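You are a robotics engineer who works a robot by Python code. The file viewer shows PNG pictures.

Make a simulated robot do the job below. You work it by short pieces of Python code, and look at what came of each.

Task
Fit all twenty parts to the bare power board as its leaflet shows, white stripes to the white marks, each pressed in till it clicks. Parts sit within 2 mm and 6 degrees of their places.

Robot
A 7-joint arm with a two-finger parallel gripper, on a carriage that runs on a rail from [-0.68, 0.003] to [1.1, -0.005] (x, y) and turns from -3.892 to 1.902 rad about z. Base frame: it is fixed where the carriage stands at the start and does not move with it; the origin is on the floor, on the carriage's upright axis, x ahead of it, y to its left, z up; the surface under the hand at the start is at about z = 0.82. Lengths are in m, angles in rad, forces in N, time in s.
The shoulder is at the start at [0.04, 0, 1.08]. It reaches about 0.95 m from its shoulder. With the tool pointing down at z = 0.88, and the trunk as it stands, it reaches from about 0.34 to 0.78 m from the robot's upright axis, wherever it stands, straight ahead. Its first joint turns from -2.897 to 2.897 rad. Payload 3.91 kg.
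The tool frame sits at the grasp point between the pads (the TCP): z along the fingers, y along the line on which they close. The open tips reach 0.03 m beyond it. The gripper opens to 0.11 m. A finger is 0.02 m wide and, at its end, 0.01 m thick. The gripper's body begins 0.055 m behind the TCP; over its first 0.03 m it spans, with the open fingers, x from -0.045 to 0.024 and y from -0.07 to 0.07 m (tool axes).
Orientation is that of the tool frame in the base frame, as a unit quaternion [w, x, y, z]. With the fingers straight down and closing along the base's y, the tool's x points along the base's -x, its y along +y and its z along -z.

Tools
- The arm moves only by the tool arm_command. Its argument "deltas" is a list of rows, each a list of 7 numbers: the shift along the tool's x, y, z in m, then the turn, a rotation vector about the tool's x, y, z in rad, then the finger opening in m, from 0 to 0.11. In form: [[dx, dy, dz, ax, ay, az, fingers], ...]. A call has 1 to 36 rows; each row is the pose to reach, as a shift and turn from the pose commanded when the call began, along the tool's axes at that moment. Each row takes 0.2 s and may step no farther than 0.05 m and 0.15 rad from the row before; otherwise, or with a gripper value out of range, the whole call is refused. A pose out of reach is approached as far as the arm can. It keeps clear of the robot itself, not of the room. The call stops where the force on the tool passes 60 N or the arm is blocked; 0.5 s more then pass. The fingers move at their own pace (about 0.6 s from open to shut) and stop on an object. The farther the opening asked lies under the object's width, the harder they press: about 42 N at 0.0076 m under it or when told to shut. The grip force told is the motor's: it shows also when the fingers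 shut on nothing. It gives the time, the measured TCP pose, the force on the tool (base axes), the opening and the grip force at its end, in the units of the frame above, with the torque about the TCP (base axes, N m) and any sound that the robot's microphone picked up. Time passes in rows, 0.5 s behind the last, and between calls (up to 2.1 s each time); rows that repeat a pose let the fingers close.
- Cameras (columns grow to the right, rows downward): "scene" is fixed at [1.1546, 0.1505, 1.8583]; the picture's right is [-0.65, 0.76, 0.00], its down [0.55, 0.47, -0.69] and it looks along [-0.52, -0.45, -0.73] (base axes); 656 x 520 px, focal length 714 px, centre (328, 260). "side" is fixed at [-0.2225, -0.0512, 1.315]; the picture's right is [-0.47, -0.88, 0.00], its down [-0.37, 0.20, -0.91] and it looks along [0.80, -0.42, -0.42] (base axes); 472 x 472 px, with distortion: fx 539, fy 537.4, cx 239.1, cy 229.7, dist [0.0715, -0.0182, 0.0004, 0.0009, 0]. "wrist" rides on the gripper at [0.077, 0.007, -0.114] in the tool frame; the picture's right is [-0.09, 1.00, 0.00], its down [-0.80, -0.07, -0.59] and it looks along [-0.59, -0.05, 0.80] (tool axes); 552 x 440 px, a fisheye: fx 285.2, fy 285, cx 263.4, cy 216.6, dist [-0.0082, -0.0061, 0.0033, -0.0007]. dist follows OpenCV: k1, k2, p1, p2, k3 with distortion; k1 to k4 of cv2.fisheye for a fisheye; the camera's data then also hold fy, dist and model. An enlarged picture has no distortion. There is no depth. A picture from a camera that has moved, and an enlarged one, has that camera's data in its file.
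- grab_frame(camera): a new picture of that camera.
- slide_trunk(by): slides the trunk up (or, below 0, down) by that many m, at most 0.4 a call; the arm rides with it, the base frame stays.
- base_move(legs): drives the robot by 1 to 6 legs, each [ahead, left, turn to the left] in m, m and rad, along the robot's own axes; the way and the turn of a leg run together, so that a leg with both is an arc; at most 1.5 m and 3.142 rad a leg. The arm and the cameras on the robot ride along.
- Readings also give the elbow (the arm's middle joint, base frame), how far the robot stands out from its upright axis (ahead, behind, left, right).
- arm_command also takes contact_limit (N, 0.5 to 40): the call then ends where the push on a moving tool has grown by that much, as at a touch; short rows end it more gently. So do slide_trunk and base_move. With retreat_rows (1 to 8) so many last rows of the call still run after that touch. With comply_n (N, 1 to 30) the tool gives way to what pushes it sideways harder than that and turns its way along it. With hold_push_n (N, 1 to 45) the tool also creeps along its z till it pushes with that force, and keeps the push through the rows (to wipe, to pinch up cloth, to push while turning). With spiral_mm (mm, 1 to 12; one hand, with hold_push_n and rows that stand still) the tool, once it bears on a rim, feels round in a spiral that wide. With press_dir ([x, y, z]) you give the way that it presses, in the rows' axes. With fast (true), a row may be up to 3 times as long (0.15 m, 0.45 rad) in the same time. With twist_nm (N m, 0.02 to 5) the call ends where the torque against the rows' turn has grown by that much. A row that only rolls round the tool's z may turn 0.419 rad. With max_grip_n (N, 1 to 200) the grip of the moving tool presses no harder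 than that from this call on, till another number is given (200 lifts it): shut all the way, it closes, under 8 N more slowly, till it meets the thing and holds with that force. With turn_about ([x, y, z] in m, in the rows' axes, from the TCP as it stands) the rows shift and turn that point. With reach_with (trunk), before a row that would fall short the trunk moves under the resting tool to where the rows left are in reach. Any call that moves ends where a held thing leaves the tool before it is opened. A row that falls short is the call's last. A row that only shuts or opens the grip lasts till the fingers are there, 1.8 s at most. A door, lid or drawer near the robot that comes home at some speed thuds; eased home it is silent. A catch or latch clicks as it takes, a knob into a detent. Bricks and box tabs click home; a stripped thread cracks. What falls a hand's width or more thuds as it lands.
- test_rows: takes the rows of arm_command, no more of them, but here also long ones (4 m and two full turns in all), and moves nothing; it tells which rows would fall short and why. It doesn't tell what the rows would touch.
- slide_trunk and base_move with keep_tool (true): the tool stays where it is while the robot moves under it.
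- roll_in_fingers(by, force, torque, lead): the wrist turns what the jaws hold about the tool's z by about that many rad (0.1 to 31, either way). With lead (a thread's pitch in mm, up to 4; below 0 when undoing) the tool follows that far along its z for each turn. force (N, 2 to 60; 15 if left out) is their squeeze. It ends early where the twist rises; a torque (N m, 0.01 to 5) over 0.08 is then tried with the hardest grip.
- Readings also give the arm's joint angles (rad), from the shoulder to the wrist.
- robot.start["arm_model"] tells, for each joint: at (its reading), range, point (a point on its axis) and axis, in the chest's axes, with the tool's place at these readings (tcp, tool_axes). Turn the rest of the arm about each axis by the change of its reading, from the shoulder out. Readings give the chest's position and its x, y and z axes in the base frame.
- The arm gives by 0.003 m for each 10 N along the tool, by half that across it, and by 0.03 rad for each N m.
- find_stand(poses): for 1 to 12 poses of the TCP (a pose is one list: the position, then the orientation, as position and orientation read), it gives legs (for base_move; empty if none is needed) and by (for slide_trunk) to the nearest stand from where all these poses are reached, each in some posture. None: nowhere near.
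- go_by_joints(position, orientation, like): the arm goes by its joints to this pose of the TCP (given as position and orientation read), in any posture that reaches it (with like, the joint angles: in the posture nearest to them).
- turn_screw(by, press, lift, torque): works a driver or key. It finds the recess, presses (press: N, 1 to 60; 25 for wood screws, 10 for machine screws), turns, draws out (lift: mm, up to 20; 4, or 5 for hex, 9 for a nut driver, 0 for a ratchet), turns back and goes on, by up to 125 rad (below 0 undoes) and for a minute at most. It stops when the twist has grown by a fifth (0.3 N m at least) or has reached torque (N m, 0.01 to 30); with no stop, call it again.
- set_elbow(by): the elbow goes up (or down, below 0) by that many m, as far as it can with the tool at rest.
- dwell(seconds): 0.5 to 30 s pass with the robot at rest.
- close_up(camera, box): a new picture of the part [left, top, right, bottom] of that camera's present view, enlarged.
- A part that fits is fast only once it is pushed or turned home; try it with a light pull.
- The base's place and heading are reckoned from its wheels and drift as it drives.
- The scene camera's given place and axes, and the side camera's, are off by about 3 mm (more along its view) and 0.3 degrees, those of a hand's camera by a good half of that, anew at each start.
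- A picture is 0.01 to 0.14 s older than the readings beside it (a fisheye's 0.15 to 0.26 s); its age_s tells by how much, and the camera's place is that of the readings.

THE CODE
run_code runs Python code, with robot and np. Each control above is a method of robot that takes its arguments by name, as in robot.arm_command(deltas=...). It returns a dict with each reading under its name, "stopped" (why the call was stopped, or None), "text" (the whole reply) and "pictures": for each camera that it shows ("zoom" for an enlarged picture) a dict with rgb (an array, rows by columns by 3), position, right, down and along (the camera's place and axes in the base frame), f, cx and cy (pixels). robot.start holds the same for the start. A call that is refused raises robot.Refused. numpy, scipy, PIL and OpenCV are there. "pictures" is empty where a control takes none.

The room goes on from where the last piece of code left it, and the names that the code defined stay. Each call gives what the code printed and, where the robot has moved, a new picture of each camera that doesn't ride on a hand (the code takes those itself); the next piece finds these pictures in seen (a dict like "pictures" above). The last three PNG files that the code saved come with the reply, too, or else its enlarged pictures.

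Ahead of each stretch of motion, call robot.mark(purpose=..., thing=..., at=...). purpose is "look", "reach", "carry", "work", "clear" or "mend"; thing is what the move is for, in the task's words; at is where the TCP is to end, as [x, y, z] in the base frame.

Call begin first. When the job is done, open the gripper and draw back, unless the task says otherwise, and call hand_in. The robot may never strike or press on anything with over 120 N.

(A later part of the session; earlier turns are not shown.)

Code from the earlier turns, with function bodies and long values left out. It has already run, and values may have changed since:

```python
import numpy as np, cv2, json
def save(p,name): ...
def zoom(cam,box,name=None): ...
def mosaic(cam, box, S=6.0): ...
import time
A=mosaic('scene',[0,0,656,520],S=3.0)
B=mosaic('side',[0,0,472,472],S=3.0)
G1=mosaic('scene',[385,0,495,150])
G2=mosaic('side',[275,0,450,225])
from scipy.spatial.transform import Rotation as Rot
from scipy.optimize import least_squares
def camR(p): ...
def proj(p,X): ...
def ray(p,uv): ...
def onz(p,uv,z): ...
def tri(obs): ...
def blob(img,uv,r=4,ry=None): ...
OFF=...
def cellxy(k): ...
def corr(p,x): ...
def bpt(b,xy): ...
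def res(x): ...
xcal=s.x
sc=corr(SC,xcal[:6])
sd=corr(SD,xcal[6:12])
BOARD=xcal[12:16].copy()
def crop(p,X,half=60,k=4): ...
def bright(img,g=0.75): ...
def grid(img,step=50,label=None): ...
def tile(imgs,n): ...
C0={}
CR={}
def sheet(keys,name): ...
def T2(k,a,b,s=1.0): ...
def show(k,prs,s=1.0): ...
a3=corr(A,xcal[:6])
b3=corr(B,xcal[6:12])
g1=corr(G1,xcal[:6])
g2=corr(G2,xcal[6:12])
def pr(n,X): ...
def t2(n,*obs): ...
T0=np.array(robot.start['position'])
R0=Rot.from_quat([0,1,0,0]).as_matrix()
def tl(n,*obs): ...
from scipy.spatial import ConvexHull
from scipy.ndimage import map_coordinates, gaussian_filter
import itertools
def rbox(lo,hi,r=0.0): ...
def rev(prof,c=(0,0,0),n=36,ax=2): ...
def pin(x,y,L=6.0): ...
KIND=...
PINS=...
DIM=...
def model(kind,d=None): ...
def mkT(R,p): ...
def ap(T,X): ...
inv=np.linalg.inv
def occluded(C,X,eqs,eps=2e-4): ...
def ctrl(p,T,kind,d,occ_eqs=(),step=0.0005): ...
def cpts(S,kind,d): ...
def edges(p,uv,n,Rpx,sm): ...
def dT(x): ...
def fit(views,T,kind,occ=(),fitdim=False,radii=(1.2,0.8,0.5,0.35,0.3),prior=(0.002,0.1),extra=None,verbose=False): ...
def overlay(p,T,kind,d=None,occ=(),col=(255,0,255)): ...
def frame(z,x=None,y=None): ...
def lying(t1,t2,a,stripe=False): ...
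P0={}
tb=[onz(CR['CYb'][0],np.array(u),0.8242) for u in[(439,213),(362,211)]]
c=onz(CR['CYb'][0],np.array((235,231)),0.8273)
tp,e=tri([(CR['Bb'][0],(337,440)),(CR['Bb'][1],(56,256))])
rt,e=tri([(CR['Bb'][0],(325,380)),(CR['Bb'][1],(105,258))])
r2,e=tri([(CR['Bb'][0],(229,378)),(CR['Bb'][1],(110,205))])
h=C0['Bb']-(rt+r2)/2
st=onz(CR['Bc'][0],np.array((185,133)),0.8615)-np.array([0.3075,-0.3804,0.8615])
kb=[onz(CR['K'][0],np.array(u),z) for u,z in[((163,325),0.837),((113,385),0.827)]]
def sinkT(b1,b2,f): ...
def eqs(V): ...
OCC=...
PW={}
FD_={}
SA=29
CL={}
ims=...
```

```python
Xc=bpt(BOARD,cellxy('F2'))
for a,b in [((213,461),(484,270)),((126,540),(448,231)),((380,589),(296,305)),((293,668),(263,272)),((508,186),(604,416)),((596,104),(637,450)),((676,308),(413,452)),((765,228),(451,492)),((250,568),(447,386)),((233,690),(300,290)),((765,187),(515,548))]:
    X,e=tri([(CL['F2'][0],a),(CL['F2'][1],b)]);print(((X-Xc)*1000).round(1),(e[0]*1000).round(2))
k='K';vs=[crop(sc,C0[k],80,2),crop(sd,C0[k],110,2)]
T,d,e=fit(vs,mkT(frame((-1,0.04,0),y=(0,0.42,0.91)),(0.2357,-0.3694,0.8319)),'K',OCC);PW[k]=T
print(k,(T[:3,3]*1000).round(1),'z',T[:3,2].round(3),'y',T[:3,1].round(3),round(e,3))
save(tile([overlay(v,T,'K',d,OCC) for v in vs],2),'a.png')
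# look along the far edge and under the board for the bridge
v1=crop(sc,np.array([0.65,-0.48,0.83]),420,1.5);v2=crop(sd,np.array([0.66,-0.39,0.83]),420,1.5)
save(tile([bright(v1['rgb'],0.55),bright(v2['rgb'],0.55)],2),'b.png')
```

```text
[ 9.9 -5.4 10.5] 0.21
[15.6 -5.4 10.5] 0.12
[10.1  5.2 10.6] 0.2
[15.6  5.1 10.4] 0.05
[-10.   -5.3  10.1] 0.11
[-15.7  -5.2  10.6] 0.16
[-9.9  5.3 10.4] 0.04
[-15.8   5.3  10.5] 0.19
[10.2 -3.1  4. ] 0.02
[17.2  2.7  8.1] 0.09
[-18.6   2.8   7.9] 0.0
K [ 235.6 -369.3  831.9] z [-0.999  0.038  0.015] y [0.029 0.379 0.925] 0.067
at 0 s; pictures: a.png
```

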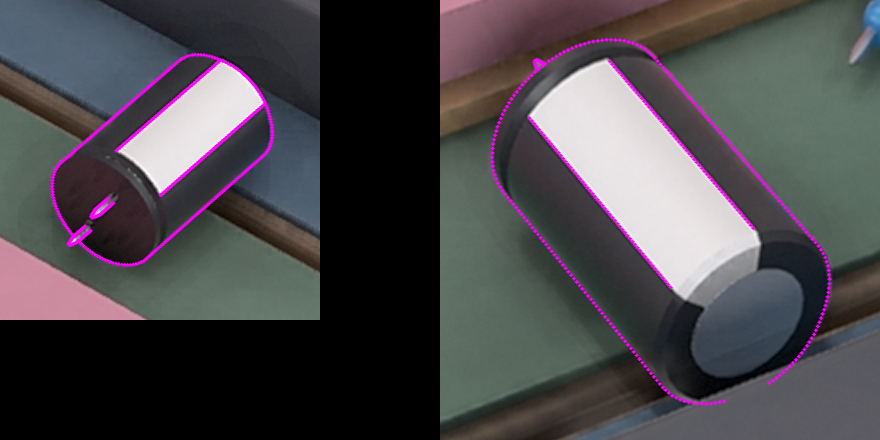

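View /workdir/runs/start0/b.png

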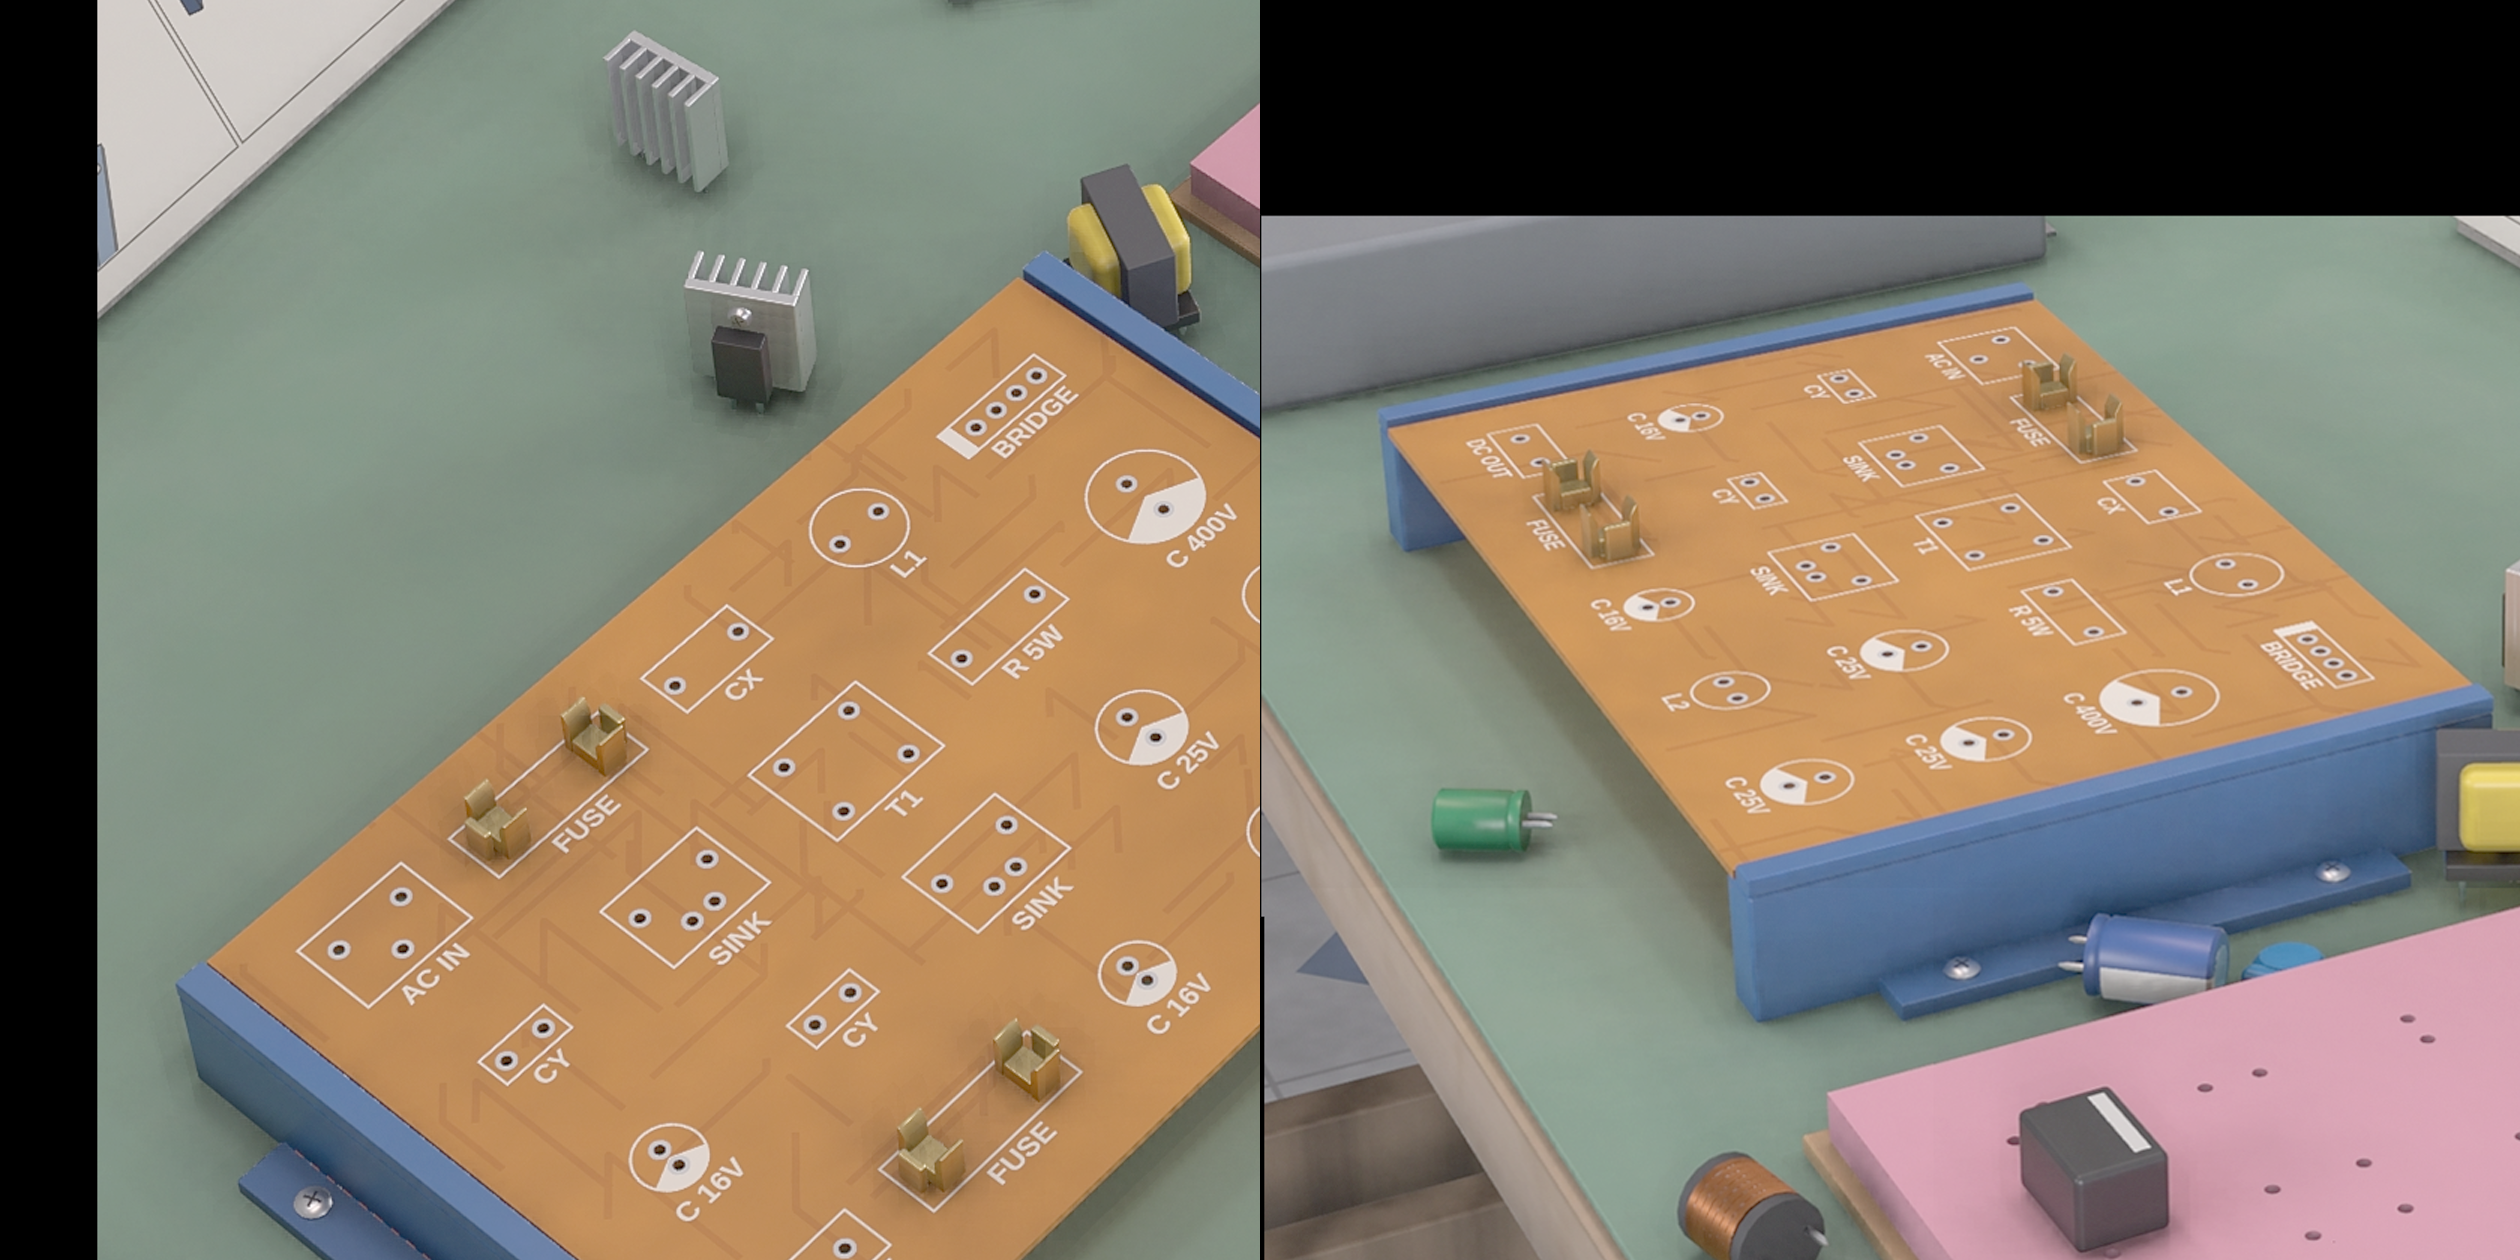

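```python
ZT=0.821;ZB=BOARD[2];ZF=0.8348
def sbox(lo,hi,h):
    g=[np.linspace(l,u,max(2,int(np.ceil((u-l)/h))+1)) for l,u in zip(lo,hi)];P=np.stack(np.meshgrid(*g,indexing='ij'),-1).reshape(-1,3)
    m=np.zeros(len(P),bool)
    for i in range(3): m|=np.isclose(P[:,i],lo[i])|np.isclose(P[:,i],hi[i])
    return P[m]
def scyl(r,z0,z1,h):
    n=int(2*np.pi*r/h);return rev([(r,z) for z in np.linspace(z0,z1,int((z1-z0)/h)+2)],n=n)
def ssph(c,r,n=200):
    i=np.arange(n)+.5;ph=np.arccos(1-2*i/n);th=np.pi*(1+5**.5)*i;return np.array(c)+r*np.c_[np.cos(th)*np.sin(ph),np.sin(th)*np.sin(ph),np.cos(ph)]
FING=np.vstack([sbox((-10,0,0),(10,10,30),1.7),sbox((-10,0,-44),(10,15.5,1),3),sbox((-11,0,-72),(11,16,-43),5)])/1000
BODY=np.vstack([sbox((-24,-58,-108),(24,58,-54),6),sbox((-47,-18,-102),(-23,18,-59),6),scyl(39,-140,-108,8),scyl(47,-205,-140,10),ssph((0,0,-205),55,250),ssph((87,8,-127),25,150),sbox((35,0,-138),(80,16,-120),8)])/1000
def hand(w): return np.vstack([FING+[0,w/2,0],FING*[1,-1,1]-[0,w/2,0]]),BODY
def OB(name,lo,hi,T=np.eye(4)):
    lo=np.array(lo,float);hi=np.array(hi,float);return (name,'b',inv(T@mkT(np.eye(3),(lo+hi)/2)),(hi-lo)/2)
def OC(name,r,z0,z1,T): return (name,'c',inv(T@mkT(np.eye(3),(0,0,(z0+z1)/2))),np.array([r,(z1-z0)/2]))
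def sdf(o,X):
    q=ap(o[2],X)
    q=np.abs(q)-o[3] if o[1]=='b' else np.c_[np.hypot(q[:,0],q[:,1])-o[3][0],np.abs(q[:,2])-o[3][1]]
    return np.linalg.norm(np.maximum(q,0),axis=1)+np.minimum(q.max(1),0)
def Rz(a): return Rot.from_rotvec([0,0,a]).as_matrix()
def Rx(a): return Rot.from_rotvec([a,0,0]).as_matrix()
def Ry(a): return Rot.from_rotvec([0,a,0]).as_matrix()
def tr(p): return mkT(np.eye(3),p)
TB=mkT(Rz(BOARD[3]),BOARD[:3]);TF=mkT(Rz(-0.005),(0.3706,-0.3906,ZF))
def clipobs(n,T):
    return [OB(n,(s*0.0129-.003,y*0.0043-.0011,0),(s*0.0129+.003,y*0.0043+.0011,0.0106),T) for s in(-1,1) for y in(-1,1)]+[OB(n,(s*0.0176-.0011,-.003,0),(s*0.0176+.0011,.003,0.0082),T) for s in(-1,1)]+[OB(n,(s*0.0129-.003,-.003,0),(s*0.0129+.003,.003,0.004),T) for s in(-1,1)]
def leafT(bl,br,tp):
    bl,br,tp=[np.array(v)/1000 for v in(bl,br,tp)];z=tp-br;R=frame(z,x=bl-br);return mkT(R,br),np.linalg.norm(bl-br),np.linalg.norm(z)
LT,Lw,Lh=leafT((819.5,-616,823.9),(403.7,-651.6,823.8),(415.8,-799.1,1085.2))
LT2,Lw2,Lh2=leafT((186.6,-695.9,823),(-235.6,-693.1,823),(-236.6,-841,1085))
STATIC=[OB('table',(-1,-0.9,0.76),(1.6,-0.259,ZT)),OB('foam',(-.116,-.084,-.014),(.116,.084,0),TF),OB('foambase',(-.120,-.088,-.014),(.120,.088,-.0103),TF),
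OB('board',(-.114,-.080,-.002),(.114,.080,0),TB),OB('rail',(-.120,-.080,-.03),(-.112,.083,.0022),TB),OB('rail',(.112,-.080,-.03),(.120,.083,.0022),TB),
OB('foot',(-.132,-.053,-.03),(-.12,.058,-.0255),TB),OB('foot',(.12,-.053,-.03),(.132,.058,-.0255),TB),
OB('leaflet',(0,-.005,0),(Lw,0.002,Lh),LT),OB('leaflet2',(0,-.005,0),(Lw2,0.002,Lh2),LT2),OB('wall',(-1,-1.2,0),(1.6,-0.9,2)),
OB('keybed',(-0.1,-0.47,0.82),(0.184,-0.291,0.844)),OC('keypost',0.009,0.84,0.868,tr((0.1693,-0.43,0))),OC('keypost',0.003,0.84,0.883,tr((0.1693,-0.43,0))),
OB('keypins',(-0.08,-0.466,0.84),(0.165,-0.447,0.872)),OB('keytop',(-0.08,-0.36,0.84),(0.155,-0.295,0.862)),OB('keys',(-0.1,-0.685,0.82),(0.18,-0.50,0.836)),
OB('load',(0.852,-0.515,0.82),(0.97,-0.29,0.862)),OB('plugs',(0.925,-0.49,0.82),(1.2,-0.29,0.97))]
CLIPS=[o for k in('F1','F2') for o in clipobs('clip',TB@tr(np.r_[cellxy(k),0]))]+[o for c in[(0.4145,-0.4494),(0.328,-0.4112)] for o in clipobs('fclip',mkT(Rz(-0.005),(c[0]-0.0007,c[1]-0.0005,ZF)))]
def partobs(k,T):
    kind=KIND[k];d=np.array(DIM[kind])/1000
    if kind in('L1','L2','G','B','K'): o=[OC(k,d[0],0,d[1],T)]
    elif kind=='F': o=[OC(k,d[1],-d[0]/2,d[0]/2,T@mkT(Ry(np.pi/2),(0,0,0)))]
    elif kind=='CY': o=[OC(k,d[0],-d[1],d[1],T@mkT(Rx(np.pi/2),(0,0,d[2]))),OB(k,(-d[3],-d[4],0),(d[3],d[4],d[5]),T)]
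    else:
        P,_,nb=model(kind);o=[OB(k,p.min(0),p.max(0),T) for p in P[:nb]]
    return o+[OC(k,0.0006,-0.006,0,T@tr((x/1000,y/1000,0))) for x,y in PINS[kind]]
def clear(T,w,obs,skip=()):
    F,Bd=hand(w);X=ap(T,np.vstack([F,Bd]));out={}
    lo,hi=X.min(0),X.max(0)
    for o in obs:
        if o[0] in skip: continue
        c=-o[2][:3,:3].T@o[2][:3,3];r=np.linalg.norm(o[3])+0.02
        if (c+r<lo).any() or (c-r>hi).any(): continue
        d=sdf(o,X);i=d.argmin();n=o[0]+('' if i<len(F) else '*')
        if o[0] in('table','board') :
            out[o[0]]=d[:len(F)].min();out[o[0]+'*']=d[len(F):].min()
        else: out[n]=min(out.get(n,1),d[i])
    return out
def worst(c,n=3,skip=()): return ' '.join('%s:%.1f'%(k,v*1000) for k,v in sorted(c.items(),key=lambda t:t[1]) if k not in skip).split(' ')[:n]
def target(cell,flip=0): return TB@mkT(Rz(np.pi*flip),np.r_[cellxy(cell),0.0072 if cell in('F1','F2') else 0])
ORDER=[('R','R'),('Fa','F1'),('Fb','F2'),('AC','AC'),('DC','DC'),('CX','CX'),('CYa','CY1'),('CYb','CY2'),('L1','L1'),('L2','L2'),('Ga','C16a'),('Gb','C16b'),('T1','T1'),('Ba','C25a'),('Bb','C25b'),('Bc','C25c'),('Sa','S1'),('Sb','S2'),('K','C400')]
def world(k,order=None):
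    obs=STATIC+CLIPS;done=True
    for kk,c in (order or ORDER):
        if kk==k: done=False;continue
        obs=obs+partobs(kk,target(c) if done else PW[kk])
    return obs
WID={'R':26,'DC':24,'CX':22,'CY':15,'L1':17.8,'L2':13.8,'G':12.4,'B':15.9,'K':21.9,'F':6.4,'AC':17.6}
def lygrasp(k,th,cam,a1,mb=0.8,zs=None,roll=0):
    # th: slant from upright toward the part's top; cam=+1 camera on the low side; low finger corner at a1 mm along the part, mb mm over the table
    T=PW[k];a=T[:3,2].copy();a[2]=0;a/=np.linalg.norm(a);u=np.array([0,0,1.]);t=np.radians(th)
    z=-(np.sin(t)*a+np.cos(t)*u);e=np.cos(t)*a-np.sin(t)*u;R=frame(z,x=cam*e)
    c1=T[:3,3]+a*a1/1000;c1[2]=(zs or ZT)+mb/1000
    G=mkT(R,c1-e*0.010-z*0.030)
    if roll: G=tr(T[:3,3])@mkT(Rot.from_rotvec(a*np.radians(roll)).as_matrix(),(0,0,0))@tr(-T[:3,3])@G
    return G
for k,cell in ORDER:
    kind=KIND[k]
    if abs(PW[k][2,2])>0.5: continue
    obs=world(k);w=(WID[kind]+4)/1000;print('==',k,cell)
    for th in(25,35,45,55,65):
        a1=20*np.cos(np.radians(th))+0.8
        if kind in('B','K'): a1=max(a1,DIM[kind][1]*0.5+3)
        for cam in(1,-1):
            G=lygrasp(k,th,cam,a1);c=clear(G,w,obs);H=inv(G)@PW[k]
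            s='th%d cam%+d pick %s'%(th,cam,worst(c,3,('table',)))
            for fl in((0,) if kind in('G','B','K') else (0,1)):
                Gp=target(cell,fl)@inv(H);s+=' | lean(%.1f,%.1f) %s'%(-Gp[0,2],-Gp[1,2],worst(clear(Gp,w,obs),2,('board',)))
            print(s.replace("'",""))
```

```text
) [clip:3.6, Fb:6.1] | lean(0.0,-0.9) [CYa:11.2, CX*:15.9]
th45 cam+1 pick [rail:-4.0, foam:-3.1, foambase:-1.5] | lean(-0.0,0.8) [clip:6.1, DC:8.9] | lean(0.0,-0.8) [CYa:12.8, AC*:25.7]
th45 cam-1 pick [rail:-4.0, foam:-3.1, foambase:-1.5] | lean(-0.0,0.8) [clip:6.1, DC:8.9] | lean(0.0,-0.8) [CYa:12.8, AC:25.9]
th55 cam+1 pick [rail:-3.9, foam:-3.0, foambase:-1.7] | lean(-0.0,0.6) [clip:8.2, Fb:11.3] | lean(0.0,-0.6) [CYa:14.8, table:29.8]
th55 cam-1 pick [rail:-3.9, foam:-3.0, foambase:-1.7] | lean(-0.0,0.6) [clip:8.2, Fb:11.3] | lean(0.0,-0.6) [CYa:14.8, table:29.8]
th65 cam+1 pick [table*:-27.6, T1:-5.1, rail:-4.0] | lean(-0.0,0.5) [clip:10.0, Fb:13.2] | lean(0.0,-0.5) [CYa:17.2, table:29.7]
th65 cam-1 pick [T1:-5.1, Sb*:-4.8, rail:-4.0] | lean(-0.0,0.5) [clip:10.0, Fb:13.2] | lean(0.0,-0.5) [CYa:17.2, table:29.7]
== L1 L1
th25 cam+1 pick [foambase:0.7, foam:2.0, rail*:39.3] | lean(0.2,-0.9) [leaflet*:-3.5, CX:8.5] | lean(-0.2,0.9) [R:1.8, board*:4.2]
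th25 cam-1 pick [foambase:0.7, foam:2.0, rail*:39.3] | lean(0.2,-0.9) [leaflet*:-3.4, table*:1.0] | lean(-0.2,0.9) [table*:1.0, R:1.8]
th35 cam+1 pick [foambase:0.7, foam:2.0, rail*:29.5] | lean(0.2,-0.8) [CX:8.5, R:21.2] | lean(-0.2,0.8) [R:5.2, CX:9.8]
th35 cam-1 pick [foambase:0.7, foam:2.0, rail*:29.5] | lean(0.2,-0.8) [leaflet*:5.8, CX:8.5] | lean(-0.2,0.8) [R:5.2, CX:9.8]
th45 cam+1 pick [foambase:0.6, foam:2.2, rail*:18.2] | lean(0.2,-0.7) [CX:8.5, R:20.8] | lean(-0.2,0.7) [R:7.9, CX:9.8]
th45 cam-1 pick [foambase:0.6, foam:2.2, rail*:18.2] | lean(0.2,-0.7) [CX:8.5, R:20.8] | lean(-0.2,0.7) [R:7.9, CX:9.8]
th55 cam+1 pick [foambase:0.1, foam:2.5, table*:4.0] | lean(0.1,-0.6) [CX:8.5, R:20.5] | lean(-0.1,0.6) [CX:9.7, R:10.0]
th55 cam-1 pick [foambase:0.1, foam:2.5, rail*:7.6] | lean(0.1,-0.6) [CX:8.5, R:20.5] | lean(-0.1,0.6) [CX:9.7, R:10.0]
th65 cam+1 pick [table*:-14.4, board*:-0.9, foambase:-0.3] | lean(0.1,-0.4) [CX:8.5, R:20.5] | lean(-0.1,0.4) [CX:9.7, R:11.9]
th65 cam-1 pick [board*:-0.9, foambase:-0.3, foam:2.5] | lean(0.1,-0.4) [CX:8.5, R:20.5] | lean(-0.1,0.4) [CX:9.7, R:11.9]
== L2 L2
th25 cam+1 pick [leaflet*:-3.1, table*:71.0, wall*:160.4] | lean(-0.0,-0.9) [L1*:-6.0, board*:4.1] | lean(0.0,0.9) [table:30.7, Gb:33.2]
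th25 cam-1 pick [leaflet*:14.9, table*:65.8, foambase:93.4] | lean(-0.0,-0.9) [Sb*:-3.1, table*:0.9] | lean(0.0,0.9) [table:30.7, Gb:33.2]
th35 cam+1 pick [leaflet*:-3.4, table*:60.3, Sa*:84.9] | lean(-0.0,-0.8) [L1*:4.0, CX*:18.7] | lean(0.0,0.8) [table:30.7, Gb:35.9]
th35 cam-1 pick [leaflet*:-3.5, table*:52.5, Sa*:84.9] | lean(-0.0,-0.8) [Sb*:1.5, board*:24.1] | lean(0.0,0.8) [table:30.7, Gb:35.9]
th45 cam+1 pick [leaflet*:-3.5, table*:32.5, Sa*:81.2] | lean(-0.0,-0.7) [L1*:18.5, CX*:28.1] | lean(0.0,0.7) [table:30.6, Gb:36.7]
th45 cam-1 pick [leaflet*:-3.5, table*:37.6, Sa*:81.2] | lean(-0.0,-0.7) [Sb*:28.6, table:30.6] | lean(0.0,0.7) [table:30.6, Gb:36.7]
th55 cam+1 pick [leaflet*:-3.4, table*:3.1, Sa*:79.4] | lean(-0.0,-0.6) [table:30.6, L1*:34.3] | lean(0.0,0.6) [table:30.6, Gb:36.1]
th55 cam-1 pick [leaflet*:-3.5, table*:21.5, Sa*:79.4] | lean(-0.0,-0.6) [table:30.6, R:42.8] | lean(0.0,0.6) [table:30.6, Gb:36.1]
th65 cam+1 pick [table*:-27.6, leaflet*:-3.5, Sa*:78.9] | lean(-0.0,-0.4) [table:30.6, Gb:44.5] | lean(0.0,0.4) [table:30.6, Gb:34.7]
th65 cam-1 pick [leaflet*:-3.5, table*:4.9, Sa*:78.9] | lean(-0.0,-0.4) [table:30.6, R:48.2] | lean(0.0,0.4) [table:30.6, Gb:34.7]
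== Ga C16a
th25 cam+1 pick [foambase:6.8, foam:7.6, keys*:63.6] | lean(0.5,0.8) [DC:-0.4, rail:4.8]
th25 cam-1 pick [foambase:6.8, foam:7.6, keys*:63.6] | lean(0.5,0.8) [DC:-0.4, rail:4.8]
th35 cam+1 pick [foam:7.6, foambase:9.2, keys*:54.1] | lean(0.5,0.7) [DC:2.2, rail:5.0]
th35 cam-1 pick [foam:7.6, foambase:9.2, table*:52.5] | lean(0.5,0.7) [DC:2.2, rail:5.0]
th45 cam+1 pick [foam:7.7, foambase:10.6, table*:32.5] | lean(0.4,0.6) [DC:4.1, rail:4.5]
th45 cam-1 pick [foam:7.7, foambase:10.6, table*:37.6] | lean(0.4,0.6) [DC:4.1, rail:4.5]
th55 cam+1 pick [table*:3.1, foam:8.3, foambase:10.7] | lean(0.3,0.5) [rail:3.9, DC:5.7]
th55 cam-1 pick [foam:8.3, foambase:10.7, table*:21.5] | lean(0.3,0.5) [rail:3.9, DC:5.7]
th65 cam+1 pick [table*:-27.6, foam:9.0, foambase:9.7] | lean(0.2,0.4) [rail:3.4, DC:7.0]
th65 cam-1 pick [table*:4.9, foam:9.0, foambase:9.7] | lean(0.2,0.4) [rail:3.4, DC:7.0]
== Gb C16b
th25 cam+1 pick [board:17.0, Fb:51.6, board*:59.1] | lean(0.8,-0.3) [Ga*:-3.3, clip:0.4]
th25 cam-1 pick [board:17.0, L2:40.2, clip:49.9] | lean(0.8,-0.3) [clip:0.4, Fb:1.2]
th35 cam+1 pick [board:17.3, Fb:53.1, board*:60.3] | lean(0.8,-0.3) [clip:2.4, Fb:3.6]
th35 cam-1 pick [board:17.3, Fb:53.1, board*:60.3] | lean(0.8,-0.3) [clip:2.4, Fb:3.6]
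th45 cam+1 pick [board:16.6, table*:50.9, Fb:54.7] | lean(0.7,-0.2) [clip:4.0, Fb:5.2]
th45 cam-1 pick [board:16.6, table*:50.9, Fb:54.7] | lean(0.7,-0.2) [clip:4.0, Fb:5.2]
th55 cam+1 pick [board:15.2, table*:39.4, Fb:56.3] | lean(0.5,-0.2) [clip:4.9, Fb:6.4]
th55 cam-1 pick [board:15.2, table*:39.4, Fb:56.3] | lean(0.5,-0.2) [clip:4.9, Fb:6.4]
th65 cam+1 pick [board:14.0, table*:27.5, Fb:57.2] | lean(0.4,-0.1) [clip:5.3, Fb:7.3]
th65 cam-1 pick [board:14.0, table*:27.5, Fb:57.2] | lean(0.4,-0.1) [clip:5.3, Fb:7.3]
== Ba C25a
th25 cam+1 pick [leaflet2*:3.2, keys*:63.9, table*:71.0] | lean(0.9,-0.2) [T1:-2.2, Ga*:3.0]
th25 cam-1 pick [leaflet2*:54.2, keys*:63.9, table*:65.8] | lean(0.9,-0.2) [rail*:-3.5, T1:-2.2]
th35 cam+1 pick [leaflet2*:-3.2, keys*:52.3, table*:60.3] | lean(0.8,-0.2) [T1:-0.2, R:9.6]
th35 cam-1 pick [leaflet2*:19.2, keys*:51.4, table*:52.5] | lean(0.8,-0.2) [T1:-0.2, rail*:3.5]
th45 cam+1 pick [leaflet2*:-3.5, table*:32.5, keys*:39.6] | lean(0.7,-0.2) [T1:3.2, R:9.7]
th45 cam-1 pick [leaflet2*:-3.4, table*:37.6, keys*:38.2] | lean(0.7,-0.2) [T1:3.2, R:9.7]
th55 cam+1 pick [leaflet2*:-3.5, table*:3.1, keys*:25.7] | lean(0.6,-0.1) [T1:8.9, R:10.3]
th55 cam-1 pick [leaflet2*:-3.4, table*:21.5, keys*:24.8] | lean(0.6,-0.1) [T1:8.9, R:10.3]
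th65 cam+1 pick [table*:-27.6, leaflet2*:-3.5, keys*:12.1] | lean(0.4,-0.1) [L2:10.3, R:10.7]
th65 cam-1 pick [leaflet2*:-3.5, table*:4.9, keys*:12.1] | lean(0.4,-0.1) [L2:10.3, R:10.7]
== Bb C25b
th25 cam+1 pick [foambase:-1.0, foot:-0.8, foam:-0.2] | lean(0.9,-0.2) [T1*:-6.2, Ba:-5.5]
th25 cam-1 pick [foambase:-1.0, foot:-0.8, foam:-0.2] | lean(0.9,-0.2) [Ba:-5.5, AC*:-3.5]
th35 cam+1 pick [foam:-0.7, foot:-0.7, foambase:-0.1] | lean(0.8,-0.2) [T1*:-3.4, Ba:-1.3]
th35 cam-1 pick [foam:-0.7, foot:-0.7, foambase:-0.1] | lean(0.8,-0.2) [Ba:-1.3, CYa*:-1.2]
th45 cam+1 pick [foam:-1.2, foot:-0.6, foambase:0.1] | lean(0.7,-0.2) [Ba:2.7, T1*:13.3]
th45 cam-1 pick [foam:-1.2, foot:-0.6, foambase:0.1] | lean(0.7,-0.2) [Ba:2.7, R:13.9]
th55 cam+1 pick [foam:-3.2, foot:-0.3, foambase:-0.1] | lean(0.6,-0.1) [Ba:8.5, L2:17.6]
th55 cam-1 pick [foam:-3.2, foot:-0.3, foambase:-0.1] | lean(0.6,-0.1) [Ba:8.5, L2:17.6]
th65 cam+1 pick [table*:-27.6, foam:-5.1, foambase:-0.6] | lean(0.4,-0.1) [Ba:13.5, rail:19.7]
th65 cam-1 pick [foam*:-6.6, fclip*:-0.8, foambase:-0.6] | lean(0.4,-0.1) [Ba:13.5, rail:19.7]
== K C400
th25 cam+1 pick [keypost*:9.9, foambase:17.7, keybed:17.9] | lean(0.3,0.8) [Bb:-5.1, L2*:-1.5]
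th25 cam-1 pick [keypost*:9.9, foambase:17.7, keybed:17.9] | lean(0.3,0.8) [Bb:-5.1, Ba:0.2]
th35 cam+1 pick [keypost*:8.3, keybed:11.9, keytop*:19.3] | lean(0.3,0.7) [Bb:-0.4, R:3.9]
th35 cam-1 pick [keypost*:8.3, keytop*:11.5, keybed:11.9] | lean(0.3,0.7) [Bb:-0.4, R:3.9]
th45 cam+1 pick [keytop*:-8.4, keybed:5.6, keypost*:9.0] | lean(0.3,0.6) [Bb:3.7, R:5.0]
th45 cam-1 pick [keytop*:-3.4, keybed:5.6, keypost*:9.0] | lean(0.3,0.6) [Bb:3.7, R:5.0]
th55 cam+1 pick [keybed*:-11.7, keytop*:-10.9, table*:3.1] | lean(0.2,0.5) [R:5.6, Bb:8.5]
th55 cam-1 pick [keytop*:-10.5, keybed*:-1.5, keypost*:11.8] | lean(0.2,0.5) [R:5.6, Bb:8.5]
th65 cam+1 pick [table*:-27.6, keybed*:-11.9, keytop*:-10.5] | lean(0.2,0.4) [R:5.8, Bb:12.4]
th65 cam-1 pick [keybed*:-11.3, keytop*:-10.7, table*:4.9] | lean(0.2,0.4) [R:5.8, Bb:12.4]
at 0 s; pictures: none, as the robot has not moved
```

```python
for k,cell in ORDER[:8]:
    kind=KIND[k]
    if abs(PW[k][2,2])>0.5: continue
    obs=world(k);w=(WID[kind]+4)/1000;print('==',k,cell)
    for th in(25,35,45,55):
        a1=20*np.cos(np.radians(th))+0.8
        for cam in(1,-1):
            G=lygrasp(k,th,cam,a1);c=clear(G,w,obs);H=inv(G)@PW[k]
            s='th%d cam%+d %s'%(th,cam,worst(c,3,('table',)))
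            for fl in(0,1):
                Gp=target(cell,fl)@inv(H);s+=' | (%.1f) %s'%(-Gp[1,2],worst(clear(Gp,w,obs),2,('board',)))
            print(s.replace("'",""))
def planview(box,polys=[],S=8000,z=0.826):
    x0,x1,y0,y1=box;W,H=int((x1-x0)*S),int((y1-y0)*S);xx,yy=np.meshgrid(x0+np.arange(W)/S,y1-np.arange(H)/S)
    img=np.full((H,W,3),255,np.uint8)
    for zz,col in((0.8225,(200,200,200)),(0.8262,(150,150,220)),(0.832,(220,150,150)),(0.845,(120,120,120))):
        X=np.c_[xx.ravel(),yy.ravel(),np.full(xx.size,zz)]
        for o in STATIC[1:]+CLIPS+[o for k in PW for o in partobs(k,PW[k])]:
            c=-o[2][:3,:3].T@o[2][:3,3];r=np.linalg.norm(o[3])
            m=(np.abs(X[:,0]-c[0])<r)&(np.abs(X[:,1]-c[1])<r)
            if m.any():
                i=np.where(m)[0][sdf(o,X[m])<0.0004];img.reshape(-1,3)[i]=col
    for P,col in polys:
        q=np.c_[(P[:,0]-x0)*S,(y1-P[:,1])*S];h=q[ConvexHull(q).vertices];cv2.polylines(img,[h.astype(np.int32)],True,col,1)
    for x in np.arange(np.ceil(x0*100),x1*100): cv2.putText(img,'%d'%(x*10),(int((x/100-x0)*S),12),0,0.35,(0,0,0));cv2.line(img,(int((x/100-x0)*S),0),(int((x/100-x0)*S),20),(0,0,0))
    for y in np.arange(np.ceil(y0*100),y1*100): cv2.putText(img,'%d'%(y*10),(2,int((y1-y/100)*S)),0,0.35,(0,0,0));cv2.line(img,(0,int((y1-y/100)*S)),(20,int((y1-y/100)*S)),(0,0,0))
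    return img
def fpoly(G,w): return [(ap(G,rbox((-.01,s*w/2,0.015),(.01,s*(w/2+.01),0.03))),(255,0,0)) for s in(-1,1)]
ims=[]
for k,box in(('CYb',(0.47,0.55,-0.44,-0.36)),('CYa',(0.2,0.28,-0.45,-0.37)),('DC',(0.36,0.44,-0.62,-0.54)),('Fb',(0.32,0.40,-0.45,-0.37))):
    ims.append(planview(box,fpoly(lygrasp(k,45,1,15),(WID[KIND[k]]+3)/1000) if k!='Fb' else []))
save(tile(ims,2),'a.png')
```

```text
== R R
th25 cam+1 [Ga:12.0, foam:27.9, foambase:29.3] | (-0.9) [Sb*:3.3, leaflet*:17.8] | (0.9) [board*:5.2, clip*:17.1]
th25 cam-1 [Ga:12.0, foam:27.9, foambase:29.3] | (-0.9) [table*:2.5, leaflet*:18.1] | (0.9) [table*:13.1, clip*:17.1]
th35 cam+1 [Ga:11.3, Bc*:20.6, foam:24.1] | (-0.8) [Sb*:18.0, table:30.7] | (0.8) [board*:21.8, clip*:29.0]
th35 cam-1 [Ga:11.3, foam:24.1, foambase:27.4] | (-0.8) [Sa*:26.3, table:30.7] | (0.8) [clip*:29.0, table:30.7]
th45 cam+1 [Bc*:-0.1, Ga:10.4, foam*:18.7] | (-0.7) [table:30.7, Sb*:34.1] | (0.7) [table:30.7, board*:37.7]
th45 cam-1 [Ga:10.4, foam:19.6, fclip*:23.4] | (-0.7) [table:30.7, clip:39.9] | (0.7) [table:30.7, clip*:41.2]
th55 cam+1 [foam*:-7.0, Bc*:-4.9, foambase*:-0.4] | (-0.6) [table:30.7, clip:41.2] | (0.6) [table:30.7, rail:44.2]
th55 cam-1 [foam*:7.7, fclip*:7.8, Ga:9.3] | (-0.6) [table:30.7, clip:41.2] | (0.6) [table:30.7, rail:44.2]
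== DC DC
th25 cam+1 [L2:-5.0, leaflet:55.5, foambase:64.3] | (0.9) [clip:0.3, rail:2.0] | (-0.9) [AC*:-5.2, clip:0.3]
th25 cam-1 [L2:-5.0, leaflet:55.5, Ba*:58.9] | (0.9) [clip:0.3, rail:2.0] | (-0.9) [clip:0.3, table*:1.9]
th35 cam+1 [L2:-5.0, leaflet:54.7, table*:60.3] | (0.8) [clip:0.3, rail:2.0] | (-0.8) [clip:0.3, rail:2.0]
th35 cam-1 [L2:-5.0, Ba*:43.3, table*:52.5] | (0.8) [clip:0.3, rail:2.0] | (-0.8) [clip:0.3, rail:2.0]
th45 cam+1 [L2:-4.9, table*:32.5, keys*:42.8] | (0.7) [clip:0.3, rail:2.0] | (-0.7) [clip:0.3, rail:1.9]
th45 cam-1 [L2:-4.9, Ba*:28.2, table*:37.6] | (0.7) [clip:0.3, rail:2.0] | (-0.7) [clip:0.3, rail:1.9]
th55 cam+1 [L2:-5.2, table*:3.1, keys*:25.0] | (0.6) [clip:0.3, rail:2.0] | (-0.6) [clip:0.3, rail:1.9]
th55 cam-1 [L2:-5.2, Ba*:14.7, table*:21.5] | (0.6) [clip:0.3, rail:2.0] | (-0.6) [clip:0.3, rail:1.9]
== CX CX
th25 cam+1 [foambase:2.0, foam:3.8, L1:29.7] | (-0.9) [leaflet*:-3.5, clip:1.3] | (0.9) [clip:1.3, R:3.0]
th25 cam-1 [foambase:2.0, foam:3.8, L1:29.7] | (-0.9) [leaflet*:-3.5, clip:1.3] | (0.9) [clip:1.3, table*:2.2]
th35 cam+1 [foambase:2.5, foam:3.1, L1:26.3] | (-0.8) [clip:1.3, Fa:4.0] | (0.8) [clip:1.3, Fa:4.0]
th35 cam-1 [foambase:2.5, foam:3.1, L1:26.3] | (-0.8) [leaflet*:0.6, clip:1.3] | (0.8) [clip:1.3, Fa:4.0]
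th45 cam+1 [rail*:0.5, foam:2.3, board*:2.6] | (-0.7) [clip:1.3, Fa:4.0] | (0.7) [clip:1.3, Fa:4.0]
th45 cam-1 [foam:2.3, foambase:2.9, L1:21.1] | (-0.7) [clip:1.3, Fa:4.0] | (0.7) [clip:1.3, Fa:4.0]
th55 cam+1 [rail*:-3.7, board*:-0.6, foam:1.0] | (-0.6) [clip:1.3, Fa:4.0] | (0.6) [clip:1.3, Fa:4.0]
th55 cam-1 [foam:1.0, foambase:3.3, L1:14.7] | (-0.6) [clip:1.3, Fa:4.0] | (0.6) [clip:1.3, Fa:4.0]
== CYa CY1
th25 cam+1 [foam:-7.0, foambase:-1.7, K:30.5] | (-0.9) [AC:-2.8, leaflet*:2.7] | (0.9) [board*:4.9, rail:6.5]
th25 cam-1 [foam:-7.0, foambase:-1.7, K:30.5] | (-0.9) [AC:-2.8, table*:-0.3] | (0.9) [rail:6.5, table*:11.6]
th35 cam+1 [foam:-7.0, foambase:-1.7, K:30.5] | (-0.8) [AC:-0.7, rail:6.5] | (0.8) [rail:6.5, board*:20.6]
th35 cam-1 [foam:-7.0, foambase:-1.7, K:30.5] | (-0.8) [AC:-0.7, rail:6.5] | (0.8) [rail:6.5, DC*:24.0]
th45 cam+1 [foam:-6.9, foambase:-1.5, K:30.7] | (-0.7) [AC:1.4, rail:6.5] | (0.7) [rail:6.5, AC:27.1]
th45 cam-1 [foam:-6.9, foambase:-1.5, Ga*:26.0] | (-0.7) [AC:1.4, rail:6.5] | (0.7) [rail:6.5, AC:27.1]
th55 cam+1 [foam:-6.9, foambase:-1.7, table*:3.1] | (-0.6) [AC:3.5, rail:6.4] | (0.6) [rail:6.5, AC:27.1]
th55 cam-1 [foam:-6.9, foambase:-1.7, Ga*:11.8] | (-0.6) [AC:3.5, rail:6.4] | (0.6) [rail:6.5, AC:27.1]
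== CYb CY2
th25 cam+1 [foam:-4.9, Bb:-3.1, foambase:-1.0] | (0.9) [clip:0.3, Fb:2.2] | (-0.9) [board*:2.4, AC*:3.8]
th25 cam-1 [foam:-4.9, Bb:-3.1, foambase:-1.0] | (0.9) [clip:0.3, Fb:2.2] | (-0.9) [table*:-10.1, AC*:3.8]
th35 cam+1 [foam:-3.4, rail:-2.6, Bb:-1.7] | (0.9) [clip:3.6, Fb:6.1] | (-0.9) [CYa:11.2, board*:15.1]
th35 cam-1 [foam:-3.4, rail:-2.6, Bb:-1.7] | (0.9) [clip:3.6, Fb:6.1] | (-0.9) [CYa:11.2, CX*:15.9]
th45 cam+1 [rail:-4.0, foam:-3.1, foambase:-1.5] | (0.8) [clip:6.1, DC:8.9] | (-0.8) [CYa:12.8, AC*:25.7]
th45 cam-1 [rail:-4.0, foam:-3.1, foambase:-1.5] | (0.8) [clip:6.1, DC:8.9] | (-0.8) [CYa:12.8, AC:25.9]
th55 cam+1 [rail:-3.9, foam:-3.0, foambase:-1.7] | (0.6) [clip:8.2, Fb:11.3] | (-0.6) [CYa:14.8, table:29.8]
th55 cam-1 [rail:-3.9, foam:-3.0, foambase:-1.7] | (0.6) [clip:8.2, Fb:11.3] | (-0.6) [CYa:14.8, table:29.8]
at 0 s; pictures: a.png
```

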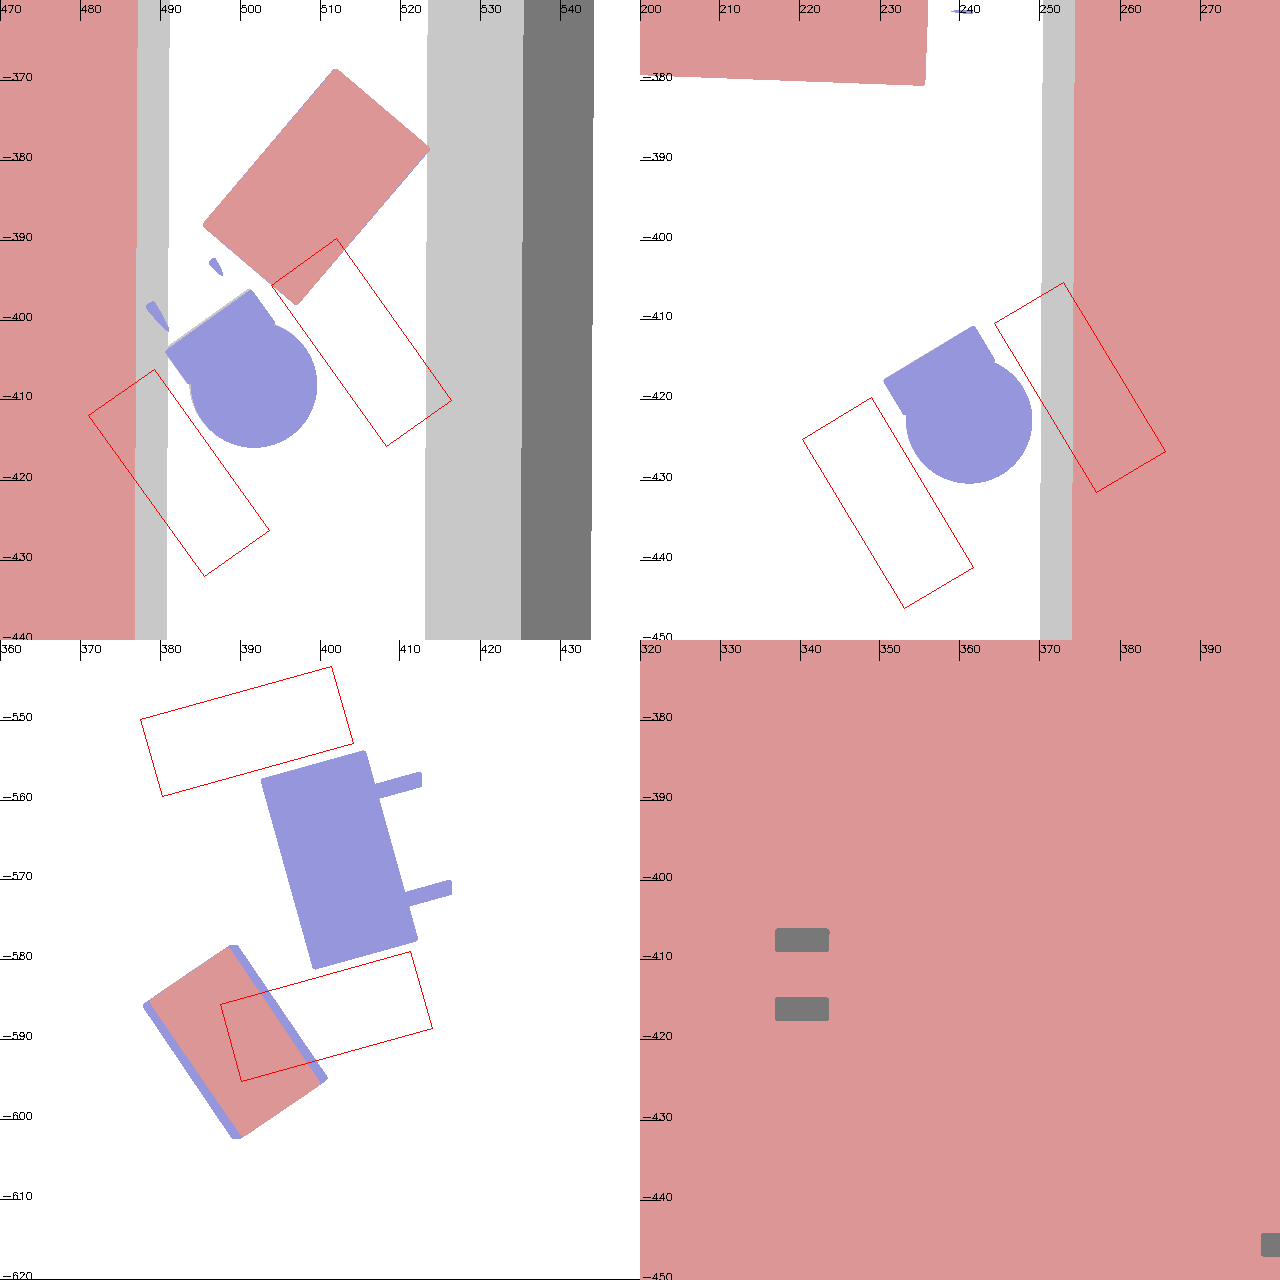

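```python
AM=robot.start['arm_model'];q_at=np.array(AM['at']);QL=np.array(AM['range']);APt=np.array(AM['point']);AAx=np.array(AM['axis']);AAx/=np.linalg.norm(AAx,axis=1)[:,None]
Ttool0=mkT(np.array(AM['tool_axes']).T,AM['tcp'])
def rodr(a,t):
    K=np.array([[0,-a[2],a[1]],[a[2],0,-a[0]],[-a[1],a[0],0]]);return np.eye(3)+np.sin(t)*K+(1-np.cos(t))*K@K
def fk(q,C):
    T=C.copy();P=[];Ax=[]
    for i in range(7):
        P.append(ap(T,APt[i]));Ax.append(T[:3,:3]@AAx[i]);R=rodr(AAx[i],q[i]-q_at[i]);T=T@mkT(R,APt[i]-R@APt[i])
    return T@Ttool0,np.array(P),np.array(Ax)
def perr(T,G): return np.r_[G[:3,3]-T[:3,3],Rot.from_matrix(G[:3,:3]@T[:3,:3].T).as_rotvec()]
def ik(G,C,q0,it=60,null=0.3):
    q=np.array(q0,float);mid=QL.mean(1);hw=(QL[:,1]-QL[:,0])/2
    for n in range(it):
        T,P,Ax=fk(q,C);e=perr(T,G);J=np.vstack([np.cross(Ax,T[:3,3]-P).T,Ax.T]);W=np.array([1,1,1,.3,.3,.3]);J=J*W[:,None];e=e*W
        Jp=J.T@inv(J@J.T+1e-4*np.eye(6));g=-((q-mid)/hw)**7;g[2]-=0.2*q[2]
        dq=Jp@e+(null*(np.eye(7)-Jp@J)@g if n<it-8 else 0);dq*=min(1,0.3/np.abs(dq).max());q=np.clip(q+dq,QL[:,0],QL[:,1])
    T,P,Ax=fk(q,C);e=perr(T,G);return q,np.linalg.norm(e[:3])+0.3*np.linalg.norm(e[3:]),P
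def upgrasp(k,axis,ztip,flip=1,tilt=0):
    # upright part, closing along the part's axis (0:x,1:y), tips ztip mm above its base
    T=PW[k];y=T[:3,axis]*flip;y=np.array([y[0],y[1],0]);R=frame((0,0,-1),y=y);return mkT(R,T[:3,3]+[0,0,ztip/1000+0.03])
PLAN={'R':(45,-1),'DC':(45,-1),'CX':(45,-1),'L1':(45,-1),'L2':(28,-1),'Ga':(45,-1),'Gb':(45,-1),'Ba':(37,-1),'Bb':(38,-1),'K':(38,-1),'CYa':(55,-1)}
KEY=[]
for k,cell in ORDER:
    if k not in PLAN: continue
    th,cam=PLAN[k];G=lygrasp(k,th,cam,20*np.cos(np.radians(th))+0.8);H=inv(G)@PW[k];KEY.append((k+' pick',G))
    for fl in((0,) if KIND[k] in('G','B','K') else (0,1)):
        Gp=target(cell,fl)@inv(H);KEY.append((k+' put%+.0f'%np.sign(-Gp[1,2]),Gp))
KEY.append(('AC put',mkT(R0,(0.741,-0.451,0.885))));KEY.append(('Sa',mkT(R0,(0.548,-0.567,0.87))))
t=time.time()
for bx,hd in[(0.2,0),(0.3,0),(0.4,0),(0.3,-1.57),(0.4,-1.57)]:
    C=mkT(Rz(hd),(bx,0,1.0813+0.05));s='%.2f %.1f: '%(bx,hd)
    for n,G in KEY:
        best=None
        w=ap(G,(0,0,-0.205));q1=-np.arctan2(w[1],w[0]-bx)+hd
        for q7 in(-2,0,2):
            q,e,P=ik(G,C,[q1,0.4,0,1.5,0,1.2,q7],it=40);m=np.min(np.minimum(q-QL[:,0],QL[:,1]-q)[:6])
            if best is None or (e<0.001,m)>(best[0]<0.001,best[1]): best=(e,m,q)
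        if best[0]>0.001 or best[1]<0.25: s+='%s(e%.0f m%.2f j%d) '%(n,best[0]*1000,best[1],1+np.argmin(np.minimum(best[2]-QL[:,0],QL[:,1]-best[2])[:6]))
    print(s)
print(time.time()-t)
```

```text
0.20 0.0: CX put-1(e206 m0.03 j6) CYa put-1(e256 m0.15 j6) L1 put-1(e6 m0.00 j6) Ba put-1(e0 m0.23 j6) 
0.30 0.0: L2 put+1(e0 m0.19 j4) Ba pick(e8 m0.23 j6) 
0.40 0.0: R put+1(e0 m0.11 j4) DC put+1(e0 m0.23 j4) L1 pick(e0 m0.16 j4) L1 put+1(e0 m0.15 j4) L2 put+1(e18 m0.00 j4) Gb pick(e0 m0.15 j4) Ba pick(e37 m0.22 j6) K put+1(e0 m0.17 j4) 
0.30 -1.6: R pick(e0 m0.21 j4) 
0.40 -1.6: R pick(e0 m0.24 j4) R put+1(e0 m0.10 j4) L1 pick(e0 m0.15 j4) L1 put+1(e0 m0.11 j4) L2 put+1(e0 m0.01 j4) Gb pick(e0 m0.21 j4) K put+1(e0 m0.17 j4) 
12.310253858566284
at 0 s; pictures: none, as the robot has not moved
```

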